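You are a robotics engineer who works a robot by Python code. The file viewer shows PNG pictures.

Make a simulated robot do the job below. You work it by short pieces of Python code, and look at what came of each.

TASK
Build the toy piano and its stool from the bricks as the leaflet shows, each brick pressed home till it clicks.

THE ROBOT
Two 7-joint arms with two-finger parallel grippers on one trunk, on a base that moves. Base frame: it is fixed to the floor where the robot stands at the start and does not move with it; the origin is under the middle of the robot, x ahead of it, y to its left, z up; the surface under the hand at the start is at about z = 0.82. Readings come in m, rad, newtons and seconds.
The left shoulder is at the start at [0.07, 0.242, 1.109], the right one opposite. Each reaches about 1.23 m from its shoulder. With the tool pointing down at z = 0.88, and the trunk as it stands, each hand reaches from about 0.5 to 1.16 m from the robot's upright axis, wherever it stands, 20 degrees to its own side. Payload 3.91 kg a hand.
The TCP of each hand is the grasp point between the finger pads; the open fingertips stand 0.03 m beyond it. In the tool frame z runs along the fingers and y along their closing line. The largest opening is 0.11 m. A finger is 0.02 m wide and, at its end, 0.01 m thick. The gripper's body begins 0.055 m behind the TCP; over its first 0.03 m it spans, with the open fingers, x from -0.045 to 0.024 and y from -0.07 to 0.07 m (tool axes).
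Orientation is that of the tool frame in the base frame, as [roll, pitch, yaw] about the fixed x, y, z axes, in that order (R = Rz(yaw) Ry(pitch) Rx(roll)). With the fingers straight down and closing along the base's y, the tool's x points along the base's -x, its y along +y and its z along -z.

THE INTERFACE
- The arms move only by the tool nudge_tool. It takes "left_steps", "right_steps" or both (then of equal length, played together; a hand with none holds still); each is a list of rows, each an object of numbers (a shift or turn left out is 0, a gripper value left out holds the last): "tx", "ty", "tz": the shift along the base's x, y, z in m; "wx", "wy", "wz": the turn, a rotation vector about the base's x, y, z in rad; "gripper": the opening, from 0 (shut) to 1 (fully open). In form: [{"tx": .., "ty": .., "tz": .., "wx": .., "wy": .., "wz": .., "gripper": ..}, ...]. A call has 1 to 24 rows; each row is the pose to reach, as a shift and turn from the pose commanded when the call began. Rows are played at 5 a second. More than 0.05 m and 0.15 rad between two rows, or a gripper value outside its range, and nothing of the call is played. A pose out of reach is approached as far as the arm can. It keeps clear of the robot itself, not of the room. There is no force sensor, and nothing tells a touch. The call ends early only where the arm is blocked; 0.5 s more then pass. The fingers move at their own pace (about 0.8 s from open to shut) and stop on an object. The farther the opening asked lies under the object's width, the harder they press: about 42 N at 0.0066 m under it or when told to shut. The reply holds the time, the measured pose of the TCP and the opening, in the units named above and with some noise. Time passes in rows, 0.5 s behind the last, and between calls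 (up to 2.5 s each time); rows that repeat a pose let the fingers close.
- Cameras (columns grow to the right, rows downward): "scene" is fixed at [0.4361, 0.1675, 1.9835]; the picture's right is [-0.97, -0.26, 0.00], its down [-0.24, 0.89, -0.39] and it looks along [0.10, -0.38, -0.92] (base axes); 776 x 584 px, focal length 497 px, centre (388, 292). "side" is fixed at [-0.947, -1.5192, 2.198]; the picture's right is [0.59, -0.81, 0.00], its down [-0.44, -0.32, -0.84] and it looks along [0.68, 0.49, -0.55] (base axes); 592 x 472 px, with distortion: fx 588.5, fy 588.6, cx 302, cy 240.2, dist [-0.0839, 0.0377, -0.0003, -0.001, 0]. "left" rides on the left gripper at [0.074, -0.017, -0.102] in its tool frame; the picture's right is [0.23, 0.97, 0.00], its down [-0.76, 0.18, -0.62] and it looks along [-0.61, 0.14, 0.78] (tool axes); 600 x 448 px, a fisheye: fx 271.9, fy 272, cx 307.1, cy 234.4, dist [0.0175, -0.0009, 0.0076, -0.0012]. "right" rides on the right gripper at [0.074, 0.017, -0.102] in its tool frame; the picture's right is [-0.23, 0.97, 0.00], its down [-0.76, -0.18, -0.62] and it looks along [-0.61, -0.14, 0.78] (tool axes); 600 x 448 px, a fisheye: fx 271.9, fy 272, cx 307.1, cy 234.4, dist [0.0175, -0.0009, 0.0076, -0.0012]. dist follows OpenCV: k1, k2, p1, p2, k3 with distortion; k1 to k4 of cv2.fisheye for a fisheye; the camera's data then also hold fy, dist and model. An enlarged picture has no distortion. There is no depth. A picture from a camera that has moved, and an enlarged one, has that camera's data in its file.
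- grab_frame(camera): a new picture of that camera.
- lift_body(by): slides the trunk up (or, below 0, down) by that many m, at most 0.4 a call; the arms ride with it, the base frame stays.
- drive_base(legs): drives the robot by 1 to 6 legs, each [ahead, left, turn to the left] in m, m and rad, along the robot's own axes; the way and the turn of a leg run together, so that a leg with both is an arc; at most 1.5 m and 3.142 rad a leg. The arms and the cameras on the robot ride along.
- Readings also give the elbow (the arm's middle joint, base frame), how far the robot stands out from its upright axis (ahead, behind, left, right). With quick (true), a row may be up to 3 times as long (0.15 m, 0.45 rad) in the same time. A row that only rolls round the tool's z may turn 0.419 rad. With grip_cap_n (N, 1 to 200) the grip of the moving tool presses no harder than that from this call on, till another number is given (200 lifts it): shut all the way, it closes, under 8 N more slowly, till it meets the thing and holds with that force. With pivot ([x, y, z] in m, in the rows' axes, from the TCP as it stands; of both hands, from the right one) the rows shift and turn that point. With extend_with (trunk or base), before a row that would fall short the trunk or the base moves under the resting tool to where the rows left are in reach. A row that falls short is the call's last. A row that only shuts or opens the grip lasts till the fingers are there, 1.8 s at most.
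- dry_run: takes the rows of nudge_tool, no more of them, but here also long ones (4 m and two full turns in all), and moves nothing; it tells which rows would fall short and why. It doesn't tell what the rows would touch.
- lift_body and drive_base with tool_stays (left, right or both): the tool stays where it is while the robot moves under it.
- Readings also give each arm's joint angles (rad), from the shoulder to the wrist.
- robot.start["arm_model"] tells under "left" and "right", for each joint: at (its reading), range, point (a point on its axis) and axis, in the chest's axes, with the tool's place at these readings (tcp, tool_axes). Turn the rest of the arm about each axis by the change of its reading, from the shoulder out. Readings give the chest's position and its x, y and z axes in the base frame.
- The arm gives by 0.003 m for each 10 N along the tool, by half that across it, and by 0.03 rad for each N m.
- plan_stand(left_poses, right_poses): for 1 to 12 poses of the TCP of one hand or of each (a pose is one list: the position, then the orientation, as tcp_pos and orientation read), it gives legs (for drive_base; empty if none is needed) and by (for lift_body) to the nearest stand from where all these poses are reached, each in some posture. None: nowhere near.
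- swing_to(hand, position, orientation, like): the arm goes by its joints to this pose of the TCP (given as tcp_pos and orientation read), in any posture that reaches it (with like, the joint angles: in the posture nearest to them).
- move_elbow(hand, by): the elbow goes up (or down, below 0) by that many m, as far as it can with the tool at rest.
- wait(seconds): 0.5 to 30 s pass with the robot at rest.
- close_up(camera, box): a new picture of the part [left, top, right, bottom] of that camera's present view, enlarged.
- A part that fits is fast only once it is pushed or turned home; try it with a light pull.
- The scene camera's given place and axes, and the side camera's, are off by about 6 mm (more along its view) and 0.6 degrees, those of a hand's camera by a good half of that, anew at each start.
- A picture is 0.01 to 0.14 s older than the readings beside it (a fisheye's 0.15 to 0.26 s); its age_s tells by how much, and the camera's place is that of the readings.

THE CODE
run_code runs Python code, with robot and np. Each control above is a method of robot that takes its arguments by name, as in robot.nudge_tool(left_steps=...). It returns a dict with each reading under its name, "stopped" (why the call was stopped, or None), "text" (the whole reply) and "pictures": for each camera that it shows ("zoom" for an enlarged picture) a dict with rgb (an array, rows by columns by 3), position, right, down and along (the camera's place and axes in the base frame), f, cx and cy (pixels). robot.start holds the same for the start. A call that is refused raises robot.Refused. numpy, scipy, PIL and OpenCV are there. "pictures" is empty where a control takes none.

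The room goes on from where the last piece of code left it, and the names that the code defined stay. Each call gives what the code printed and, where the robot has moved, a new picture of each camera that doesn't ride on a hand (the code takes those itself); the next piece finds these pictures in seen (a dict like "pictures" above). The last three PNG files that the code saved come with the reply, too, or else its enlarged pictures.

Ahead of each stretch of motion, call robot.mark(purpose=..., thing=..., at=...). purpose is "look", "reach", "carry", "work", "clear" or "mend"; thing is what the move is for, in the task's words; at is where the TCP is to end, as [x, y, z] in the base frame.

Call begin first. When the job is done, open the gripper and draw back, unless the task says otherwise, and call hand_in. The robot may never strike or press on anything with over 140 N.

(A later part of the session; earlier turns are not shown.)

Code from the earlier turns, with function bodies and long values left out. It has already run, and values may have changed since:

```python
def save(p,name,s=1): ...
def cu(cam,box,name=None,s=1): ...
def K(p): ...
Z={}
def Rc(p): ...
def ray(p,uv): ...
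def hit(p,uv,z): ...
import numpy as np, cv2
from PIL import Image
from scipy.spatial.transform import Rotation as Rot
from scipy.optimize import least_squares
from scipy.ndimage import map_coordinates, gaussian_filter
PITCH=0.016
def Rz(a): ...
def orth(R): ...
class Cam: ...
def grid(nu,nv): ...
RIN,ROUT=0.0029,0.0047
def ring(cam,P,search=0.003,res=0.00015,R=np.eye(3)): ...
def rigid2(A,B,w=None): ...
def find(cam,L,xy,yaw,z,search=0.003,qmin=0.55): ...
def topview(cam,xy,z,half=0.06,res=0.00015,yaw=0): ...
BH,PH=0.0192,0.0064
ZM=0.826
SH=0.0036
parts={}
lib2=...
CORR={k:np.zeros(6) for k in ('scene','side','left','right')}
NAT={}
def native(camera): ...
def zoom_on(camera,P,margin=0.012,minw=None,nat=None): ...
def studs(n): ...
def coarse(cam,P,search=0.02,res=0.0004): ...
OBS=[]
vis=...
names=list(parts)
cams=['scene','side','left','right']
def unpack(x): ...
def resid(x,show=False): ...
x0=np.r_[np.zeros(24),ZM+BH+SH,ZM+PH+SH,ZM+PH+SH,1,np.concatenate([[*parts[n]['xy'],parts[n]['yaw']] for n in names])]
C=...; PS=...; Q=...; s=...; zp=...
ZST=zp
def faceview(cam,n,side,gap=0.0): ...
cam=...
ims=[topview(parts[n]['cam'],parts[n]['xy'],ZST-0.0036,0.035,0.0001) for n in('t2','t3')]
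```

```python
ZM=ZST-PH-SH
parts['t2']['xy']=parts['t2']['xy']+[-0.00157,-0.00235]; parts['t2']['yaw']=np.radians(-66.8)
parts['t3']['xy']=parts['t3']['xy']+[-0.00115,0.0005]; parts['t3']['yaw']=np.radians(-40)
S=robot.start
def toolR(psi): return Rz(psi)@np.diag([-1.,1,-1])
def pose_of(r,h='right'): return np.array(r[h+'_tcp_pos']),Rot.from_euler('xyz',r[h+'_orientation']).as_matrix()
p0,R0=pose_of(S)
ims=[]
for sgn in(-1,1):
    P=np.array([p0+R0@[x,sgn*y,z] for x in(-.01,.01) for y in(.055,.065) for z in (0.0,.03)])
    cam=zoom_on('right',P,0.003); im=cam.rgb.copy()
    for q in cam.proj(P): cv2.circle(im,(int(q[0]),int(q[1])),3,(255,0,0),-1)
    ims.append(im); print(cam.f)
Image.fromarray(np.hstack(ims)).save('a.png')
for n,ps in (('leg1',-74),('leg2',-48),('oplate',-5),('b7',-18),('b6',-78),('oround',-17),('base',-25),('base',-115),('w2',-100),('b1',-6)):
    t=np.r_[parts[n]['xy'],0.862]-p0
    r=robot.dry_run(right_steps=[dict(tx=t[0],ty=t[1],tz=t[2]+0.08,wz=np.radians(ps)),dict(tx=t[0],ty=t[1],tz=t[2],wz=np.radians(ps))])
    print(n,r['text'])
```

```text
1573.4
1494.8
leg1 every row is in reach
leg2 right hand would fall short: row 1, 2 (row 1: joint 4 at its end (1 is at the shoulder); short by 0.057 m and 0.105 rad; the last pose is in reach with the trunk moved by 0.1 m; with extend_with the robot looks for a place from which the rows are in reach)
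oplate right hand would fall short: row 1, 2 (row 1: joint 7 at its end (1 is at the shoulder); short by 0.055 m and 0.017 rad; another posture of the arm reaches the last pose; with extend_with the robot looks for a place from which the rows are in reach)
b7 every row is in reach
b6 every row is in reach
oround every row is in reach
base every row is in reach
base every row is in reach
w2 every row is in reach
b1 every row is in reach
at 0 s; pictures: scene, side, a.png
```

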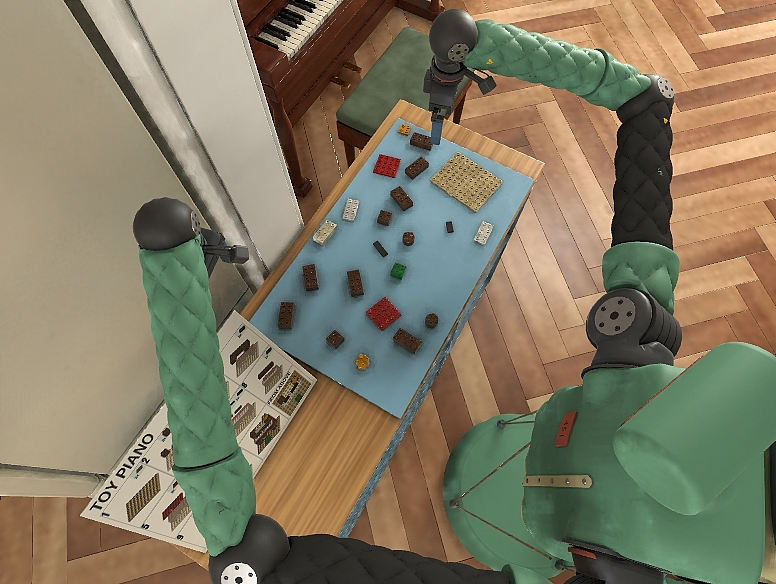

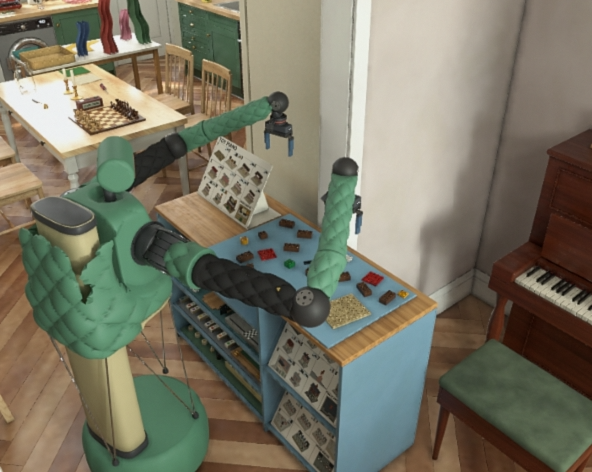

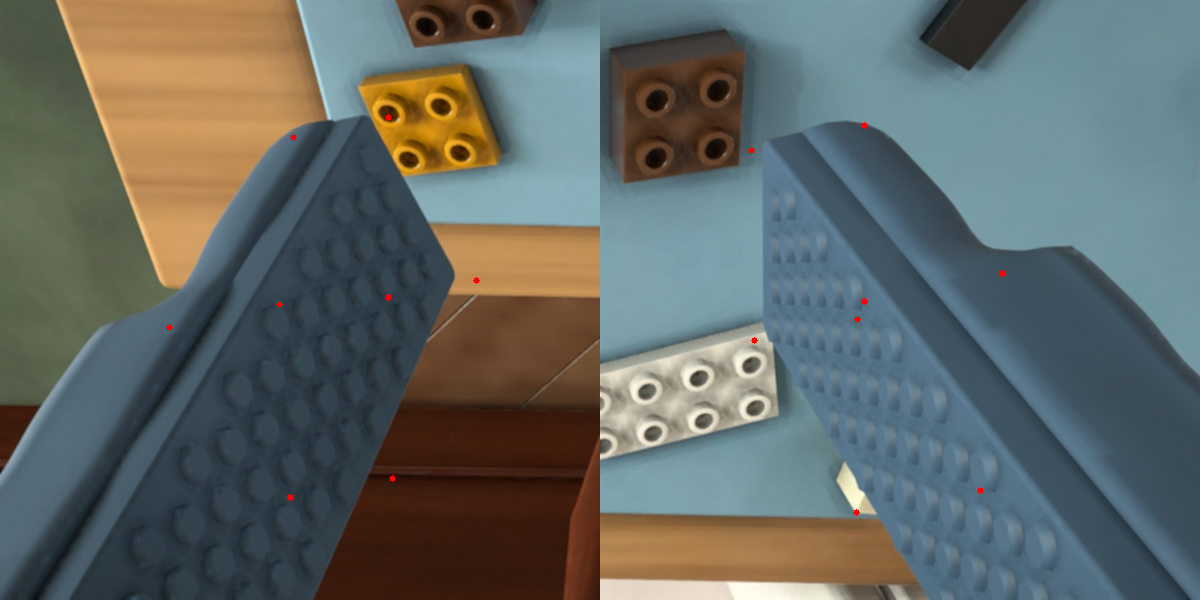

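```python
AM=S['arm_model']['right']
def fk(q,chest,CA):
    R=np.eye(3); t=np.zeros(3); pts=[]
    for i in range(7):
        a=np.array(AM['axis'][i]); p=np.array(AM['point'][i]); pts.append(R@p+t)
        Ri=Rot.from_rotvec(a/np.linalg.norm(a)*(q[i]-AM['at'][i])).as_matrix()
        t=t+R@(p-Ri@p); R=R@Ri
    A=np.array(CA).T
    return chest+A@(R@AM['tcp']+t),A@R@orth(np.array(AM['tool_axes']).T),chest+np.array(pts)@A.T
ch=np.array(S['chest position']);CA=S['chest axes']
print(fk(AM['at'],ch,CA))
def ik(p,R,q0,chest):
    def f(q):
        a,b,_=fk(q,chest,CA); return np.r_[(a-p)*100,Rot.from_matrix(b@R.T).as_rotvec()*30,(q-q0)*0.03]
    return least_squares(f,q0).x
for dz in(0,0.12,0.18):
  print('trunk',dz)
  for n,ps,z in (('leg1',-74,.86),('leg2',-48,.86),('leg2',-48,.92),('oplate',-5,.86),('b7',-18,.92),('b6',-78,.86),('oround',-17,.92),('base',-25,.86),('base',-25,1.0),('base',-115,.88),('w2',-100,.86),('b1',-6,.86),('red1',-2,.86)):
    q=ik(np.r_[parts[n]['xy'],z],toolR(np.radians(ps)),np.array(AM['at']),ch+[0,0,dz])
    print(n,ps,z,q.round(2),fk(q,ch+[0,0,dz],CA)[2][3].round(2))
```

```text
(array([ 0.522142  , -0.62186   ,  1.15226845]), array([[-1.00001627e+00,  9.05402889e-05,  6.30055692e-03],
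       [ 1.10348322e-04,  1.00000601e+00, -3.60138248e-03],
       [-6.30092085e-03, -3.60074583e-03, -1.00002229e+00]]), array([[ 0.070017  , -0.15661   ,  1.1084329 ],
       [ 0.0700204 , -0.243212  ,  1.1083999 ],
       [ 0.0678493 , -0.405429  ,  1.1110076 ],
       [ 0.09615925, -0.7840525 ,  1.13357625],
       [ 0.2407772 , -0.755116  ,  1.20519875],
       [ 0.520957  , -0.62121   ,  1.34230025],
       [ 0.5212895 , -0.621335  ,  1.28729145]]))
trunk 0
leg1 -74 0.86 [ 0.38  1.33 -0.38  2.2  -1.75  1.7  -1.14] [ 0.15 -0.77  0.99]
leg2 -48 0.86 [-0.76  2.23  0.46  2.55 -1.63  0.96 -0.92] [ 0.33 -0.66  1.34]
leg2 -48 0.92 [ 0.69  1.   -0.58  2.55 -1.66  2.03 -1.  ] [ 0.29 -0.69  0.89]
oplate -5 0.86 [-0.59  1.87  0.17  1.45 -1.24  1.18 -3.12] [ 0.19 -0.76  1.23]
b7 -18 0.92 [ 0.8   0.8  -0.7   2.46 -1.72  2.12 -1.44] [ 0.37 -0.62  0.86]
b6 -78 0.86 [ 0.87  0.5  -0.67  1.75 -2.16  2.09 -0.98] [ 0.46 -0.48  0.82]
oround -17 0.92 [ 0.9   0.59 -0.79  2.24 -1.84  2.16 -1.5 ] [ 0.45 -0.52  0.84]
base -25 0.86 [ 0.62  1.93 -0.99  2.08 -1.46  1.14 -2.48] [-0.01 -0.76  1.25]
base -25 1.0 [ 0.78  1.98 -0.85  2.08 -1.33  1.41 -2.52] [-0.05 -0.75  1.26]
base -115 0.88 [ 0.6   1.96 -0.94  2.09 -1.43  1.16 -0.92] [-0.01 -0.76  1.27]
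w2 -100 0.86 [ 0.67  1.99 -1.03  2.44 -1.6   1.12 -0.84] [-0.03 -0.75  1.27]
b1 -6 0.86 [ 0.41  1.6  -0.55  1.65 -1.55  1.43 -2.98] [ 0.1  -0.78  1.12]
red1 -2 0.86 [ 0.55  1.31 -0.46  1.68 -1.78  1.7  -2.88] [ 0.18 -0.76  0.99]
trunk 0.12
leg1 -74 0.86 [-0.82  1.98  0.26  2.14 -1.66  0.92 -1.03] [ 0.26 -0.74  1.35]
leg2 -48 0.86 [-0.88  3.15 -0.06  2.47 -0.25 -0.21 -2.1 ] [ 0.51 -0.24  1.55]
leg2 -48 0.92 [-0.95  2.21  0.51  2.52 -1.8   0.97 -0.84] [ 0.36 -0.67  1.4 ]
oplate -5 0.86 [ 0.42  1.32 -0.49  1.4  -1.79  1.48 -3.11] [ 0.16 -0.76  1.1 ]
b7 -18 0.92 [ 0.54  0.8  -0.71  2.42 -2.04  2.03 -1.62] [ 0.3  -0.61  0.91]
b6 -78 0.86 [ 0.74  0.49 -0.69  1.69 -2.29  1.95 -1.05] [ 0.42 -0.48  0.89]
oround -17 0.92 [ 0.69  0.6  -0.82  2.21 -2.09  2.06 -1.65] [ 0.38 -0.53  0.89]
base -25 0.86 [ 0.44  1.83 -1.01  2.03 -1.6   0.96 -2.42] [ 0.04 -0.77  1.34]
base -25 1.0 [ 0.65  1.95 -0.97  2.09 -1.44  1.18 -2.49] [-0.02 -0.76  1.38]
base -115 0.88 [ 0.47  1.85 -1.02  2.04 -1.57  0.99 -0.86] [ 0.03 -0.77  1.34]
w2 -100 0.86 [ 0.51  1.85 -1.13  2.38 -1.86  0.98 -0.72] [ 0.03 -0.77  1.34]
b1 -6 0.86 [ 0.28  1.51 -0.56  1.59 -1.64  1.3  -2.98] [ 0.11 -0.78  1.19]
red1 -2 0.86 [ 0.44  1.26 -0.51  1.63 -1.85  1.53 -2.9 ] [ 0.18 -0.75  1.08]
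trunk 0.18
leg1 -74 0.86 [-0.95  2.75 -0.23  2.09 -0.58  0.05 -1.73] [ 0.5  -0.46  1.55]
leg2 -48 0.86 [-1.02  3.14 -0.05  2.41 -0.16 -0.29 -2.18] [ 0.55 -0.25  1.54]
leg2 -48 0.92 [-0.88  3.15 -0.06  2.47 -0.25 -0.21 -2.1 ] [ 0.51 -0.24  1.61]
oplate -5 0.86 [ 0.4   1.27 -0.52  1.35 -1.82  1.41 -3.12] [ 0.17 -0.75  1.14]
b7 -18 0.92 [-1.16  2.42  0.62  2.38 -1.85  0.9  -1.22] [ 0.47 -0.59  1.43]
b6 -78 0.86 [ 0.68  0.48 -0.7   1.65 -2.35  1.88 -1.09] [ 0.4  -0.47  0.92]
oround -17 0.92 [ 0.61  0.61 -0.84  2.17 -2.2   1.99 -1.71] [ 0.35 -0.53  0.93]
base -25 0.86 [ 0.33  1.77 -1.    1.98 -1.66  0.9  -2.39] [ 0.07 -0.78  1.36]
base -25 1.0 [ 0.56  1.91 -1.    2.07 -1.51  1.08 -2.46] [ 0.01 -0.76  1.42]
base -115 0.88 [ 0.38  1.79 -1.02  2.   -1.64  0.92 -0.83] [ 0.06 -0.78  1.37]
w2 -100 0.86 [ 0.39  1.77 -1.13  2.32 -1.97  0.92 -0.66] [ 0.06 -0.78  1.36]
b1 -6 0.86 [ 0.22  1.44 -0.54  1.55 -1.7   1.26 -2.99] [ 0.12 -0.78  1.21]
red1 -2 0.86 [-1.03  2.04  0.28  1.58 -1.25  0.8  -2.92] [ 0.3  -0.72  1.39]
at 0 s; pictures: none, as the robot has not moved
```

```python
lib3=r'''
from scipy.spatial.transform import Slerp
WMAX=0.11; TIP=0.03
class St: pass
def upd(r):
    H.r=r; H.p,H.R=pose_of(r); H.w=r['right_gripper_width']; H.q=np.array(r['right_joint angles']); H.nat=None
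def psi_of(R): 
    a=np.arctan2(-R[1,0],-R[0,0]); return a if a<0.6 else a-2*np.pi
def tilt_of(R): return Rot.from_matrix(R@toolR(psi_of(R)).T).as_rotvec()[:2]
def play(seq,**kw):
    # seq: list of (p,R,width) as commanded poses
    while seq:
        n=len(seq) if len(seq)<=24 else min(24,(len(seq)+1)//2); part,seq=seq[:n],seq[n:]; rows=[]
        for p,R,w in part:
            d=p-H.cp; rows.append(dict(tx=float(d[0]),ty=float(d[1]),tz=float(d[2]),gripper=float(np.clip(w/WMAX,0,1))))
            v=Rot.from_matrix(R@H.cR.T).as_rotvec(); rows[-1].update(wx=float(v[0]),wy=float(v[1]),wz=float(v[2]))
        r=robot.nudge_tool(right_steps=rows,**kw); upd(r); H.cp,H.cR,H.cw=part[-1][0].copy(),part[-1][1].copy(),part[-1][2]
        if r['stopped'] or 'short' in r['text']:
            print('STOPPED',r['text']); raise RuntimeError('stopped')
    return r
def curve(pts,rad=0.04):
    pts=[np.array(p,float) for p in pts]; q=[pts[0]]
    for p in pts[1:]:
        if np.linalg.norm(p-q[-1])>1e-5: q.append(p)
    pts=q
    if len(pts)==1: return np.array([pts[0],pts[0]+1e-7])
    out=[pts[0]]
    for i in range(1,len(pts)-1):
        a,b,c=pts[i-1:i+2]; la,lc=np.linalg.norm(a-b),np.linalg.norm(c-b)
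        ra=min(rad,la*(0.6 if i==1 else 0.5)); rc=min(rad,lc*(0.6 if i==len(pts)-2 else 0.5))
        A=b+(a-b)/la*ra; Cc=b+(c-b)/lc*rc
        out+=list(np.linspace(out[-1],A,40)[1:]); t=np.linspace(0,1,30)[1:,None]; out+=list((1-t)**2*A+2*t*(1-t)*b+t*t*Cc)
    out+=list(np.linspace(out[-1],pts[-1],40)[1:]); return np.array(out)
def plan(pts,R1,w1=None,v=0.046,acc=0.016,rad=0.04,wfrom=0.0,wto=0.8):
    P=curve([H.cp]+list(pts),rad); ds=np.linalg.norm(np.diff(P,axis=0),axis=1); s=np.r_[0,np.cumsum(ds)]
    h=np.r_[0,np.cumsum(np.linalg.norm(np.diff(P[:,:2],axis=0),axis=1))]
    u=h/h[-1] if h[-1]>0.03 else s/s[-1]
    a0,a1=psi_of(H.cR),psi_of(R1); t0,t1=tilt_of(H.cR),tilt_of(R1)
    e=np.r_[0,np.cumsum(np.maximum(ds,np.diff(u)*abs(a1-a0)*(v/0.14))+1e-12)]; Lh=e[-1]
    n=1
    while True:
        k=np.arange(1,n+1); sp=np.minimum(np.minimum(k-0.4,n+1-k-0.4)*acc,v)
        if sp.sum()>=Lh: break
        n+=1
    ee=np.cumsum(sp)/sp.sum()*Lh; w1=H.cw if w1 is None else w1; seq=[]
    for x in ee:
        p=np.array([np.interp(x,e,P[:,i]) for i in range(3)]); uu=np.interp(x,e,u); ss=np.clip((np.interp(x,e,s)/s[-1]-wfrom)/(wto-wfrom),0,1)
        R=Rot.from_rotvec(np.r_[t0+(t1-t0)*uu,0]).as_matrix()@toolR(a0+(a1-a0)*uu)
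        seq.append((p,R,w1 if ss>0 else H.cw))
    return seq
def status():
    print('t',H.r['t'],'tcp',H.p.round(4),'err mm',((H.p-H.cp)*1e3).round(1),'psi',round(np.degrees(psi_of(H.R)),2),'rot err mrad',(Rot.from_matrix(H.R@H.cR.T).as_rotvec()*1e3).round(1),'w',H.w,'q',H.q.round(2))
def hzoom(P,margin=0.008):
    if H.nat is None: H.nat=native('right')
    return zoom_on('right',P,margin)
'''
open('lib3.py','w').write(lib3); exec(lib3)
H=St(); upd(S)
robot.mark(purpose='reach',thing='round brown brick (piano leg)',at=[*map(float,parts['leg1']['xy']),0.90])
r=robot.lift_body(by=0.18,tool_stays='right'); print(r['text']); upd(r)
H.cp=H.p.copy(); H.cR=H.R.copy(); H.cw=0.11
```

```text
t: 3.3
left_tcp_pos: [0.8433, -0.1081, 1.351]
left_orientation: [3.137, -0.001, -3.14]
left_gripper_width: 0.1099
left_joint angles: [1.623, 0.15, -1.122, 1.293, 1.485, -2.019, 1.134]
left_elbow: [0.6087, 0.2916, 1.3291]
right_tcp_pos: [0.532, -0.6261, 1.143]
right_orientation: [3.14, -0.004, -3.141]
right_gripper_width: 0.11
right_joint angles: [0.583, 1.773, -0.597, 2.08, -1.429, 1.482, -2.751]
right_elbow: [0.0455, -0.7775, 1.3799]
trunk travel left (down, up): [-0.734, 0.206]
robot x, y, heading: [0.0037, 0.0012, -0.002]
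stands out: [0.906, 0.27, 0.38, 0.869]
chest position: [0.0103, -0.0066, 1.2877]
chest axes: [[1.0, 0.0, -0.0083], [0.0, 1.0, 0.0049], [0.0083, -0.0049, 1.0]]
at 3 s; pictures: scene, side
```

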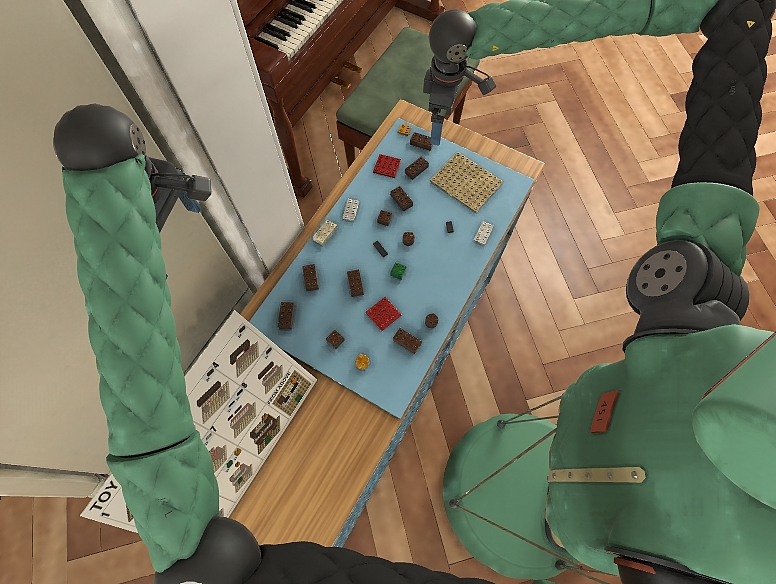

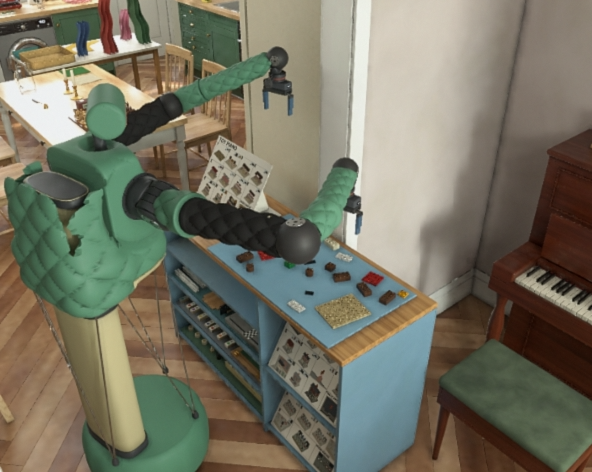

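```python
lib4=r'''
def pz(n):
    q=parts[n]; return q.get('z',ZM)
def look(n,search=0.003,first=0.006,margin=0.012):
    q=parts[n]; z=pz(n)+q['h']+SH; L=grid(q['nu'],q['nv']); P=L@Rz(q['yaw']).T+[*q['xy'],z]
    cam=hzoom(P,margin); d,s=coarse(cam,P,first)
    o=find(cam,L,q['xy']+d,q['yaw'],z,qmin=0.75)
    if len(o)<3: return cam,o,None,None
    A=L[[k[0] for k in o]];B=np.array([k[1] for k in o]); w=np.ones(len(o))
    for it in range(4):
        xy,yaw=rigid2(A,B,w); e=np.linalg.norm((A@Rz(yaw).T)[:,:2]+xy-B[:,:2],axis=1); w=1/(1+(e/0.0003)**2)
    yaw=q['yaw']+(yaw-q['yaw']+np.pi)%(2*np.pi)-np.pi
    print('look',n,len(o),'d mm',((xy-q['xy'])*1e3).round(2),'dyaw',np.degrees(yaw-q['yaw']).round(2),'rms',(1e3*np.sqrt((e**2).mean())).round(2),'f',round(cam.f))
    return cam,o,xy,yaw
def record(l):
    for n in l:
        try: cam,o,xy,yaw=look(n)
        except Exception as e: print(n,e); continue
        if xy is not None:
            cam.rgbs=None; VIEWS.append((H.r['t'],cam,n,o))
'''
open('lib4.py','w').write(lib4); exec(lib4)
VIEWS=[]
record(['base','b2','b3','leg1','red1'])
n='leg1'; psi=parts[n]['yaw']+np.pi/2
tgt=np.r_[parts[n]['xy'],ZM+BH+SH+0.02+TIP]
robot.mark(purpose='reach',thing='round brown brick (piano leg)',at=[*map(float,tgt[:2]),float(ZM+0.005+TIP)])
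seq=plan([tgt+[0,0,0.06],tgt],toolR(psi),0.05,rad=0.06); print(len(seq),np.degrees(psi))
r=play(seq); print(r['text']); status()
record(['leg1','green','t2'][:2]+['s1','b4','red2'])
save(H.nat,'a.png',1.5)
```

```text
look base 80 d mm [-0.87 -0.89] dyaw -0.01 rms 0.16 f 759
look b2 8 d mm [-0.55 -0.93] dyaw 0.01 rms 0.05 f 1640
look b3 8 d mm [-0.46 -0.65] dyaw 0.01 rms 0.07 f 1621
look leg1 4 d mm [-0.69 -0.45] dyaw 0.06 rms 0.02 f 1219
look red1 16 d mm [-0.31 -0.92] dyaw -0.01 rms 0.08 f 1808
13 -74.43387135705395
t: 7.0
left_tcp_pos: [0.8431, -0.1081, 1.3514]
left_orientation: [3.137, -0.001, -3.14]
left_gripper_width: 0.1099
left_joint angles: [1.623, 0.15, -1.122, 1.295, 1.487, -2.019, 1.138]
left_elbow: [0.6081, 0.2891, 1.335]
right_tcp_pos: [0.5507, -0.4734, 0.9037]
right_orientation: [-3.139, 0.005, 1.843]
right_gripper_width: 0.0502
right_joint angles: [0.398, 1.365, -0.693, 2.164, -1.901, 1.445, -1.119]
right_elbow: [0.1482, -0.767, 1.1778]
right joints allow a turn about the tool's z of: [4.363, -1.745]
trunk travel left (down, up): [-0.734, 0.206]
robot x, y, heading: [0.0037, 0.0012, -0.002]
stands out: [0.905, 0.27, 0.38, 0.864]
chest position: [0.0116, -0.0064, 1.2882]
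chest axes: [[1.0, 0.0001, -0.0088], [0.0, 1.0, 0.0044], [0.0088, -0.0044, 1.0]]
t 7.0 tcp [ 0.5507 -0.4734  0.9037] err mm [-3.9 -2.   1.5] psi -74.4 rot err mrad [-5.5  1.2  0.5] w 0.0502 q [ 0.4   1.36 -0.69  2.16 -1.9   1.44 -1.12]
look leg1 4 d mm [1.98 2.19] dyaw 0.04 rms 0.02 f 1775
look b4 3 d mm [1.96 2.24] dyaw 0.08 rms 0.02 f 435
red2 -100.060974328159 is not a number from 0 to 448
at 7 s; pictures: scene, side, a.png
```

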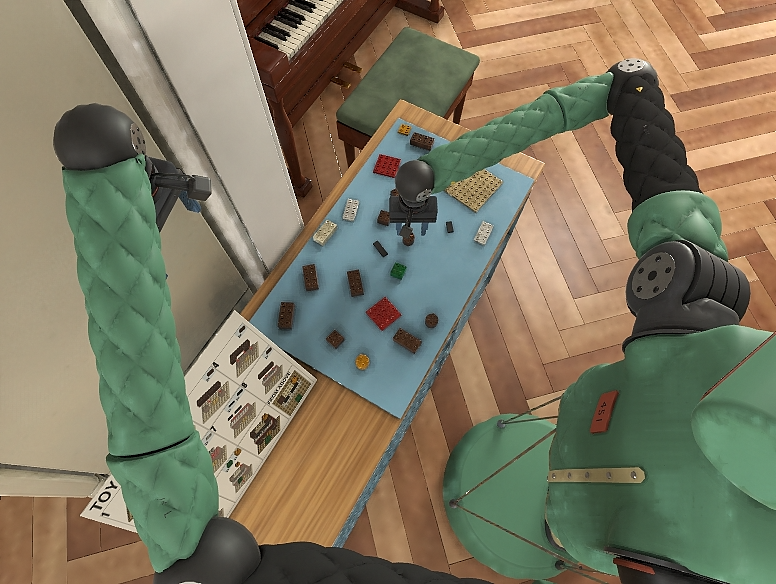

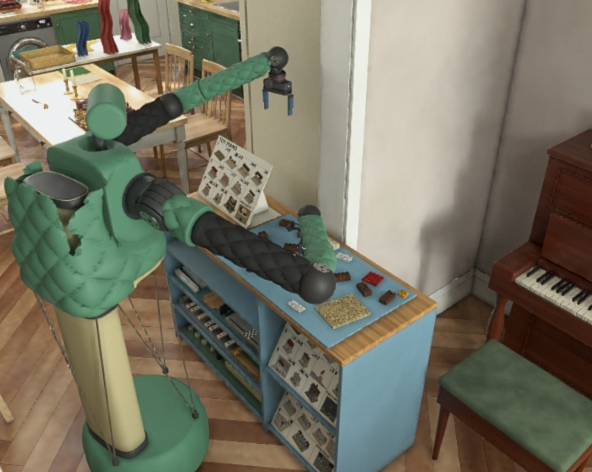

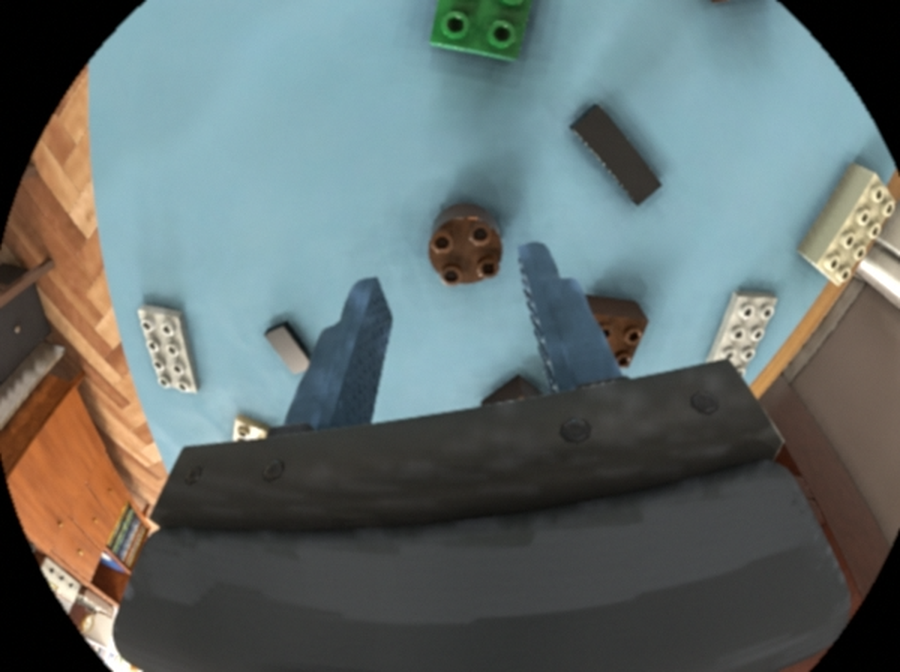

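```python
c0=Cam(S['pictures']['right']) if 'right' in S['pictures'] else None
pA=NAT['right']; print(pA['position'],pA['age_s'])
r=robot.grab_frame(camera='right'); print(r['text']); pB=r['pictures']['right']; print(pB['position'],pB['age_s'])
for pp,(p_,R_) in ((Z['r0'],pose_of(S)),(pA,(H.p,H.R)),(pB,(H.p,H.R))):
    c=Cam(pp); print((R_.T@(c.t0-p_)).round(4),(R_.T@c.R0).T.round(4).tolist())
H.nat=None; VIEWS=[v for v in VIEWS if v[0]<5]
record(['leg1','b4','w1','w2','cream'])
cam=hzoom(np.array([H.p+H.R@[x,y,z] for x in(-.01,.01) for y in(-.035,.035) for z in (0.01,.035)]),0.003); save(cam.p,'a.png',2); FZ1=cam
```

```text
[ 0.5493 -0.3967  1.0048] 0.195
taken
[ 0.5493 -0.3967  1.0048] 0.195
[ 0.0723  0.0175 -0.1023] [[-0.2281, 0.9736, 0.0007], [-0.7615, -0.178, -0.6232], [-0.6067, -0.1427, 0.7821]]
[ 0.0737  0.019  -0.1015] [[-0.2278, 0.9737, 0.0001], [-0.7624, -0.1782, -0.6221], [-0.6058, -0.1418, 0.7829]]
[ 0.0737  0.019  -0.1015] [[-0.2278, 0.9737, 0.0001], [-0.7624, -0.1782, -0.6221], [-0.6058, -0.1418, 0.7829]]
look leg1 4 d mm [1.98 2.19] dyaw 0.05 rms 0.02 f 1775
look b4 3 d mm [1.97 2.24] dyaw 0.07 rms 0.02 f 435
look w1 5 d mm [2.44 2.02] dyaw 0.05 rms 0.06 f 1127
look w2 8 d mm [1.96 1.97] dyaw -0.01 rms 0.03 f 1052
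look cream 8 d mm [2.59 2.19] dyaw 0.04 rms 0.05 f 303
at 7 s; pictures: a.png
```

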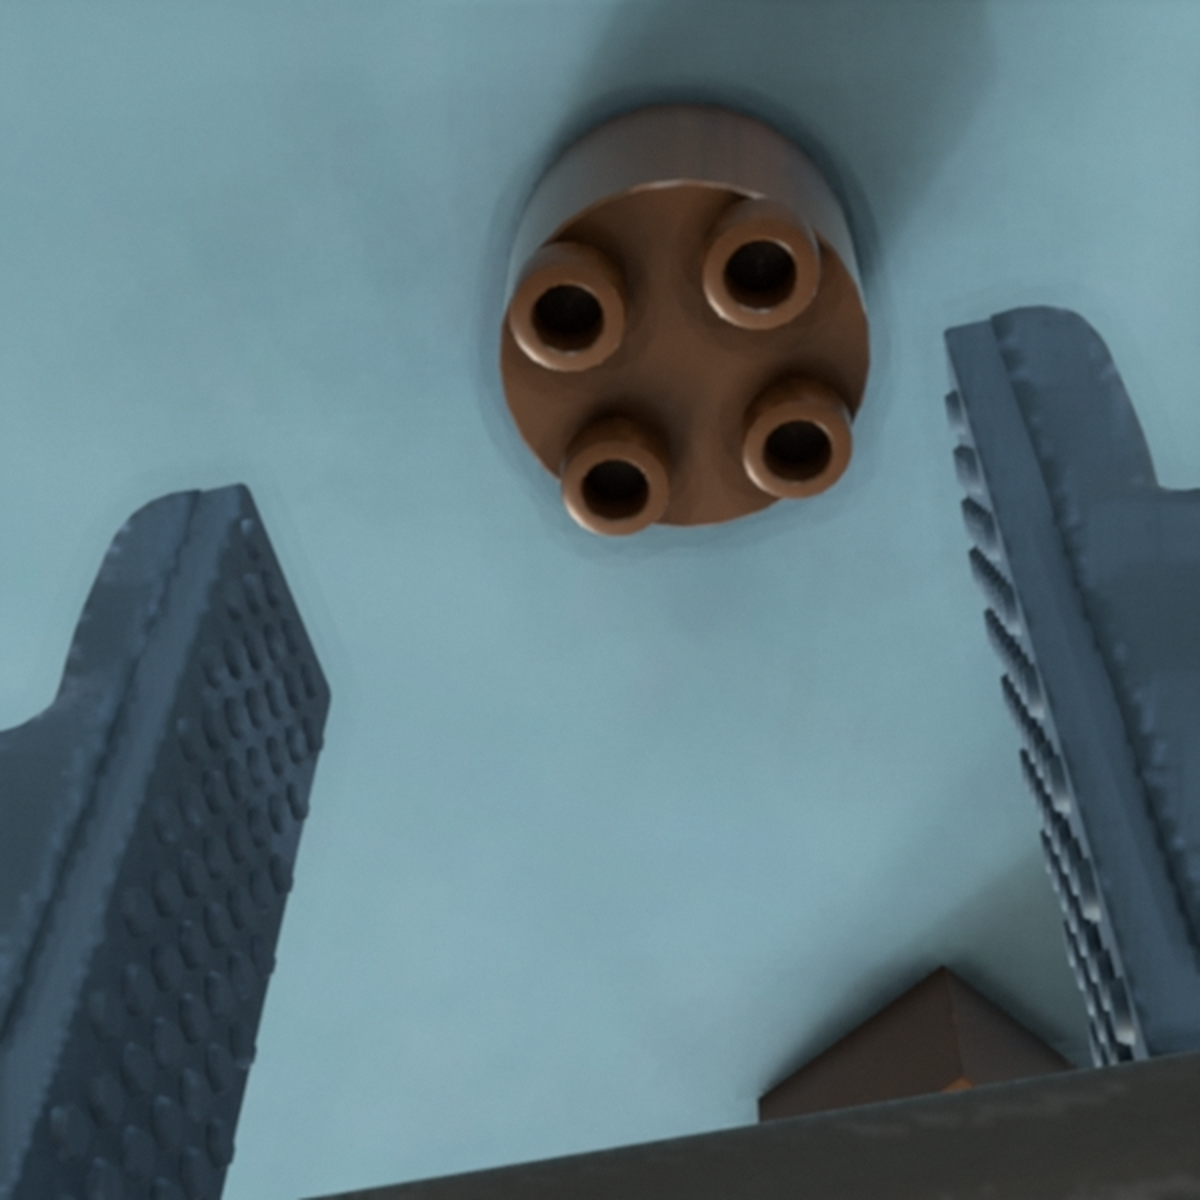

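```python
MOUNT_T=np.array([0.074,0.017,-0.102]); MOUNT_R=orth(np.array([[-0.2279,0.9737,0.0],[-0.762,-0.178,-0.6226],[-0.606,-0.142,0.7826]]).T)
def camtool(p):
    c=Cam(p); R=c.R0@MOUNT_R.T; return c.t0-R@MOUNT_T,R
for i in range(2):
    r=robot.wait(seconds=0.5); upd(r); status(); cam,o,xy,yaw=look('leg1'); print(H.nat['position'],H.nat['age_s'],camtool(H.nat)[0]-H.p)
```

```text
t 7.5 tcp [ 0.5509 -0.4736  0.9038] err mm [-3.7 -2.2  1.6] psi -74.4 rot err mrad [-5.5  1.2  0.5] w 0.0502 q [ 0.4   1.36 -0.69  2.16 -1.9   1.44 -1.12]
look leg1 4 d mm [1.84 2.64] dyaw 0.04 rms 0.04 f 1775
[ 0.5495 -0.3969  1.0049] 0.207 [ 0.00198442  0.00034897 -0.00052709]
t 8.1 tcp [ 0.5509 -0.4736  0.9038] err mm [-3.7 -2.2  1.6] psi -74.4 rot err mrad [-5.5  1.2  0.5] w 0.0502 q [ 0.4   1.36 -0.69  2.16 -1.9   1.44 -1.12]
look leg1 4 d mm [1.95 2.55] dyaw 0.06 rms 0.03 f 1778
[ 0.5495 -0.3969  1.005 ] 0.219 [ 0.00198421  0.0003491  -0.0004272 ]
at 8 s; pictures: scene, side, 126_zoom.png, 129_zoom.png
```

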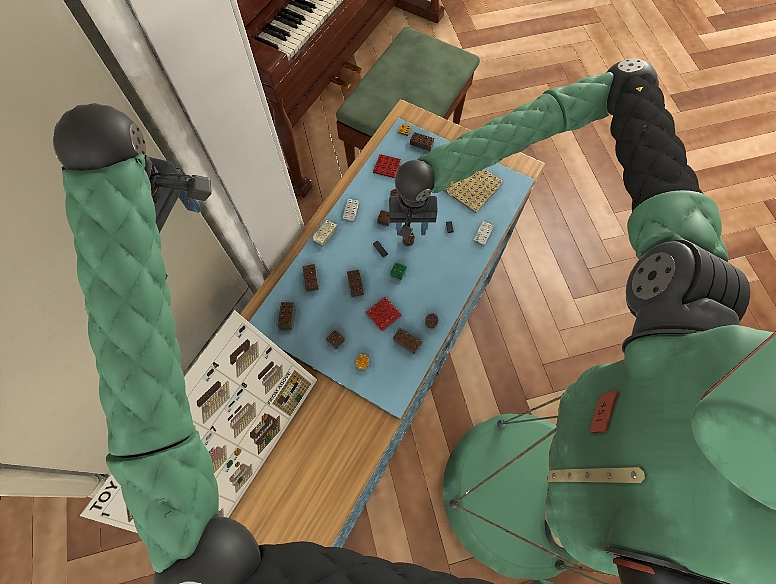

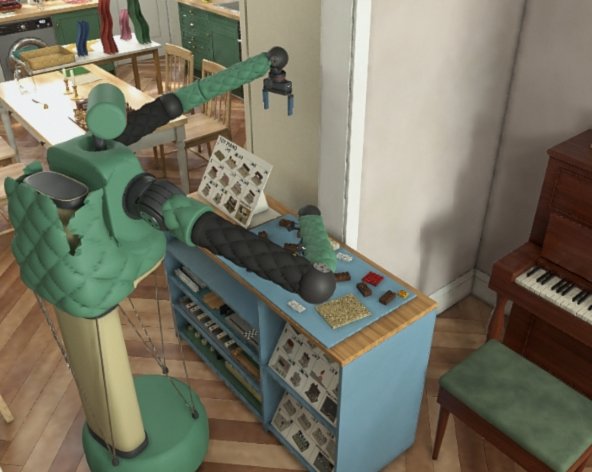

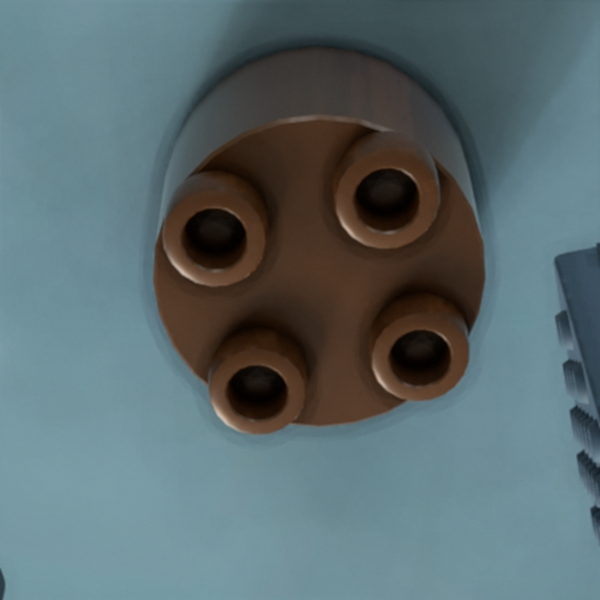

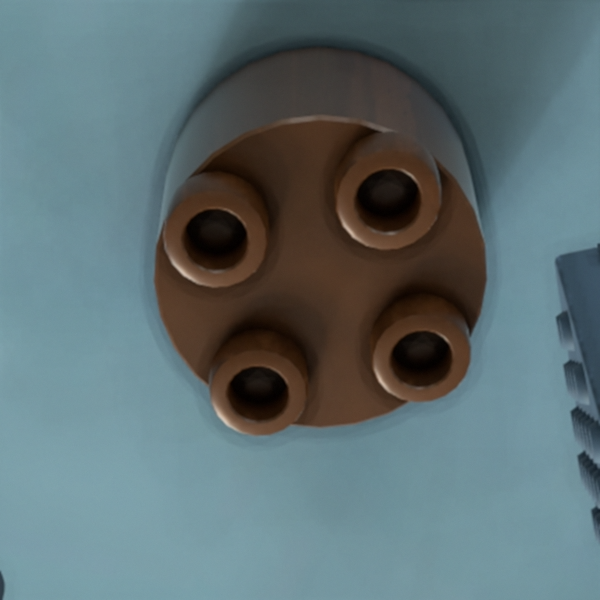

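```python
VIEWS=[v for v in VIEWS if v[0]<5]
record(['leg1','b4','w1','w2','cream'])
BIAS=camtool(H.nat)[0]-H.p
# reconstruct the two start zooms from the dots drawn there
def fakecam(f,P,uv):
    p=dict(Z['r0']); p.update(f=f,cx=0,cy=0); c=Cam(p,CORR['right']); d=(np.array(uv)-c.proj(P)).mean(0); print(np.array(uv)-c.proj(P)); c.cx,c.cy=d; return c
cL=fakecam(1573.4,np.array([p0+R0@[x,-.055,.03] for x in(.01,-.01)]),[(389,118),(477,281)])
cRr=fakecam(1494.8,np.array([p0+R0@[x,.055,.03] for x in(.01,-.01)]),[(152,151),(155,341)])
FO=[(cL,0.110,-1,1,(364.5,116.5)),(cL,0.110,-1,-1,(455.5,276.5)),(cRr,0.110,1,1,(166.5,139.5)),
    (FZ1,0.0502,-1,1,(122,242)),(FZ1,0.0502,-1,-1,(165.5,347.5)),(FZ1,0.0502,1,1,(472.5,165))]
def fres(x,corr):
    r=[]
    for c,w,sy,sx,uv in FO:
        c.set(corr); p,R=camtool(c.p); P=p+R@[x[0]+sx*x[4]/2,x[1]+sy*(w/2+x[3]),x[2]]; r+=list(c.proj(P)-uv)
    return np.array(r)
s=least_squares(fres,[0,0,.03,0,.02],args=(CORR['right'],)); print((s.x*1e3).round(2),s.fun.round(1))
```

```text
look leg1 4 d mm [1.95 2.55] dyaw 0.06 rms 0.03 f 1778
look b4 3 d mm [1.45 1.99] dyaw 0.13 rms 0.04 f 434
look w1 6 d mm [1.6  2.55] dyaw 0.06 rms 0.03 f 1129
look w2 8 d mm [2.68 2.54] dyaw -0.01 rms 0.05 f 1052
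look cream 8 d mm [1.48 2.4 ] dyaw 0.04 rms 0.05 f 304
[[994.43973315 347.28165239]
 [993.78688578 347.34915875]]
[[-380.58793192  611.59207467]
 [-379.83081473  611.20794165]]
[ 3.89 -0.44 28.13  0.71 19.31] [ 1.  -0.4 -1.1  0.3  0.2  0.8 -0.  -0.8 -0.2  0.5 -0.3 -0.8]
at 8 s; pictures: 133_zoom.png, 134_zoom.png, 135_zoom.png
```

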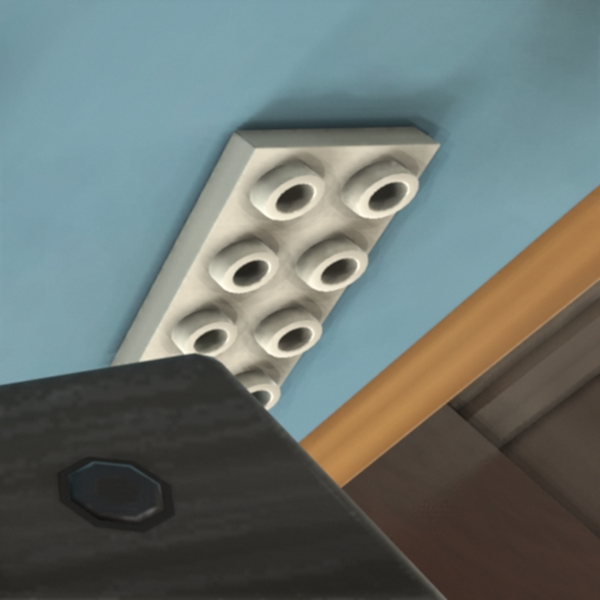

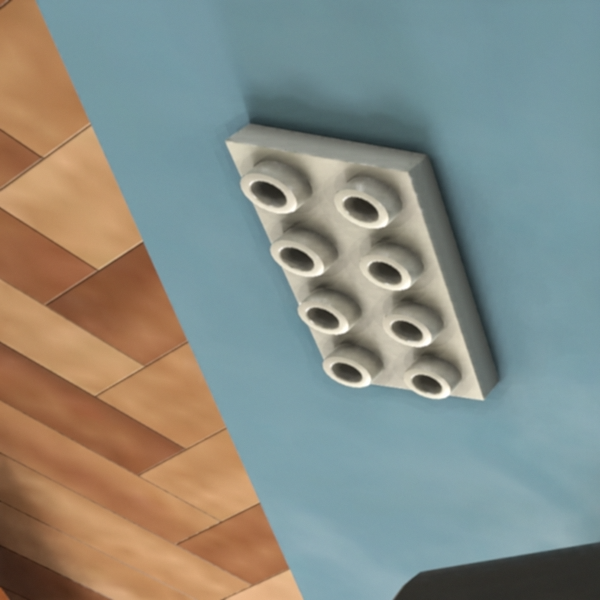

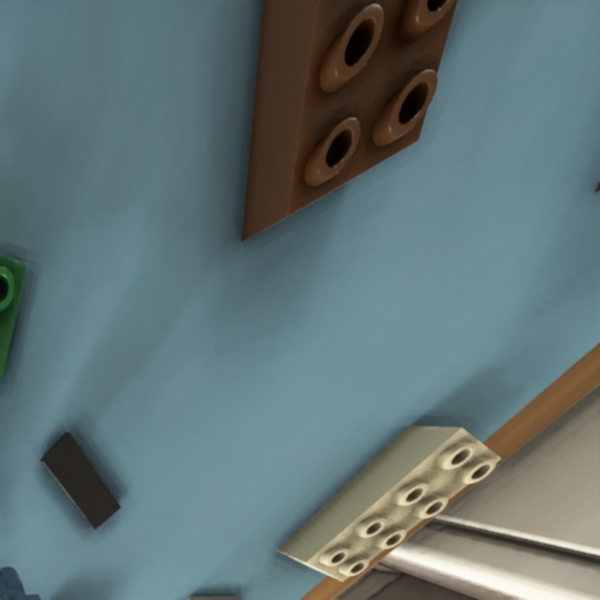

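```python
lib5=r'''
def bundle(verbose=True):
    global ZM,ZST,FING
    ALL=[(camn,0.,cam,n,o) for camn,cam,n,o in OBS if o]+[('right',t,cam,n,o) for t,cam,n,o in VIEWS]
    ts=sorted({a[1] for a in ALL if a[0]=='right'}); nq=3*len(names)
    pre=[(camn,t,cam,n,grid(parts[n]['nu'],parts[n]['nv'])[[k[0] for k in o]],np.array([k[3] for k in o])) for camn,t,cam,n,o in ALL]
    def res(x):
        C={c:x[6*i:6*i+6] for i,c in enumerate(cams)}; zp=x[24]; F=x[25:30]; Q=x[30:30+nq].reshape(-1,3); V=x[30+nq:].reshape(-1,6); r=[]
        for camn,t,cam,n,L,uv in pre:
            q=Q[names.index(n)]; z=zp+parts[n]['h']-PH; P=L@Rz(q[2]).T+[q[0],q[1],z]
            cam.set(C[camn]+(V[ts.index(t)] if camn=='right' else 0)); e=(cam.hit(uv,z)-P)[:,:2]/(0.0002 if camn=='side' else 0.0001)
            r.append((e/(1+(e/2)**2)**.25).ravel())
        for c in cams:
            s=1 if c in('scene','side') else 0.55
            r.append(C[c][:3]/(0.004*s)); r.append(C[c][3:]/(0.007*s))
        for t,v in zip(ts,V):
            k=10 if t==3.3 else 1
            r.append(v[:3]/(0.0002*k)); r.append(v[3:]/(0.0003*k))
        r.append(fres(F,C['right'])/1.0); r.append((F-[0,0,.03,0,.02])/[.0004,.0002,.001,.002,.002])
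        return np.concatenate(r)
    x0=np.r_[np.concatenate([CORR[c] for c in cams]),ZST,FING,np.concatenate([P0[n] for n in names]),np.zeros(6*len(ts))]
    s=least_squares(res,x0,x_scale=0.001,max_nfev=12); x=s.x; sd=np.sqrt(np.diag(np.linalg.inv(s.jac.T@s.jac)))
    for i,c in enumerate(cams): CORR[c]=x[6*i:6*i+6].copy()
    ZST=x[24]; ZM=ZST-PH-SH; FING=x[25:30]
    for i,n in enumerate(names):
        d=x[30+3*i:33+3*i]-P0[n]; P0[n]=x[30+3*i:33+3*i].copy(); parts[n]['xy']=parts[n]['xy']+d[:2]; parts[n]['yaw']+=d[2]
        if n=='leg1':
            for t in('t2','t3'): parts[t]['xy']=parts[t]['xy']+d[:2]
    if verbose:
        print('cost',round(s.cost,1),'ZM',round(ZM,4),'+-',sd[24].round(4),'finger',(FING*1e3).round(2),(sd[25:30]*1e3).round(2))
        for c in cams: print(c,(CORR[c][:3]*1e3).round(2),np.degrees(CORR[c][3:]).round(3))
        print('sd right',(sd[18:21]*1e3).round(2),np.degrees(sd[21:24]).round(3))
        for t,v in zip(ts,x[30+nq:].reshape(-1,6)): print(t,(v*1e3).round(2))
'''
open('lib5.py','w').write(lib5); exec(lib5)
P0={n:np.r_[parts[n]['xy'],parts[n]['yaw']] for n in names}; FING=np.array([0,0,.03,0,.02])
import time; t0=time.time(); bundle(); print(time.time()-t0)
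print(parts['leg1'],parts['base']); look('leg1'); print(camtool(H.nat)[0])
```

```text
cost 114.6 ZM 0.8284 +- 0.0009 finger [ 0.93 -0.27 29.45  0.9  19.37] [0.26 0.16 0.82 0.15 0.13]
scene [-2.91 -8.86  3.35] [-0.124 -0.109 -0.299]
side [-0.61 -1.51  2.28] [-0.213  0.112  0.03 ]
left [0.12 0.52 3.22] [-0.027 -0.208 -0.164]
right [2.17 1.69 1.74] [-0.014  0.264  0.243]
sd right [0.19 0.54 0.69] [0.018 0.034 0.04 ]
0.0 [-0.22 -0.06  0.24 -0.12  0.27 -0.07]
3.3 [-0.07 -0.04  1.39  0.1   1.75  0.84]
8.1 [-0.08 -0.04 -0.35  0.17 -0.38  0.06]
11.238163471221924
{'nu': 2, 'nv': 2, 'h': 0.0192, 'xy': array([ 0.55731589, -0.47140489]), 'yaw': np.float64(-2.8699091884118904)} {'nu': 10, 'nv': 8, 'h': 0.0064, 'xy': array([ 0.44740677, -0.69432843]), 'yaw': np.float64(2.7025601261700953)}
look leg1 4 d mm [ 0.09 -0.02] dyaw 0.02 rms 0.03 f 1761
[ 0.55288421 -0.4732509   0.9033728 ]
at 8 s; pictures: 136_zoom.png
```

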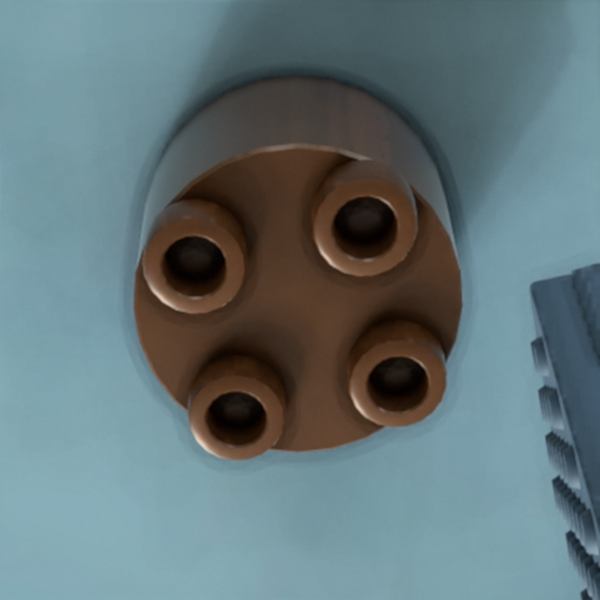

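```python
lib6=r'''
def true_pose():
    if H.nat is None: H.nat=native('right')
    return camtool(H.nat)
def learn():
    p,R=true_pose(); H.Ep=p-H.cp; H.ER=Rot.from_matrix(R@H.cR.T).as_rotvec()
def cmd(p,R): return np.array(p)-H.Ep, Rot.from_rotvec(-H.ER).as_matrix()@R
def soft(seq,fr=0.12):
    # a gentle last step, so that the arm has settled for the picture
    if len(seq)<2: return seq
    (a,Ra,_),(b,Rb,w)=seq[-2],seq[-1]; v=Rot.from_matrix(Ra@Rb.T).as_rotvec()
    return seq[:-1]+[(b+(a-b)*fr,Rot.from_rotvec(v*fr).as_matrix()@Rb,w),(b,Rb,w)]
def go(pts,R,w=None,softend=True,extra=(),**kw):
    cp=[cmd(p,R)[0] for p in pts]; seq=plan(cp,cmd(pts[-1],R)[1],w,**kw)
    if softend: seq=soft(seq)
    seq+=[(seq[-1][0],seq[-1][1],x) for x in extra]
    return play(seq)
def tool_for(tip,psi):
    R=toolR(psi); return np.array(tip)-R@FING[:3],R
def tip_now():
    p,R=true_pose(); return p+R@FING[:3]
def fl(v): return [float(x) for x in v]
'''
open('lib6.py','w').write(lib6); exec(lib6)
learn(); print(H.Ep,H.ER)
n='leg1'; psi=parts[n]['yaw']+np.pi/2
p,R=tool_for([*parts[n]['xy'],ZM+0.007],psi)
robot.mark(purpose='reach',thing='round brown brick (piano leg)',at=fl(p))
go([p+[0,0,0.022],p],R,softend=False,extra=[0.0]); status(); print((tip_now()-[*parts[n]['xy'],ZM])*1e3)
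cam,o,xy,yaw=look(n,margin=0.02); save(cam.p,'a.png',1.5)
```

```text
[-0.00167351 -0.00184676  0.001193  ] [-0.00495897  0.0013315   0.00050336]
t 10.0 tcp [ 0.5575 -0.4704  0.8664] err mm [-2.  -0.   2.8] psi -74.35 rot err mrad [1.  2.4 2. ] w 0.0298 q [ 0.38  1.32 -0.72  2.12 -1.95  1.41 -1.13]
[0.1076014  2.16124806 9.26407226]
look leg1 4 d mm [ 0.35 -0.33] dyaw -0.16 rms 0.1 f 1258
at 10 s; pictures: scene, side, a.png
```

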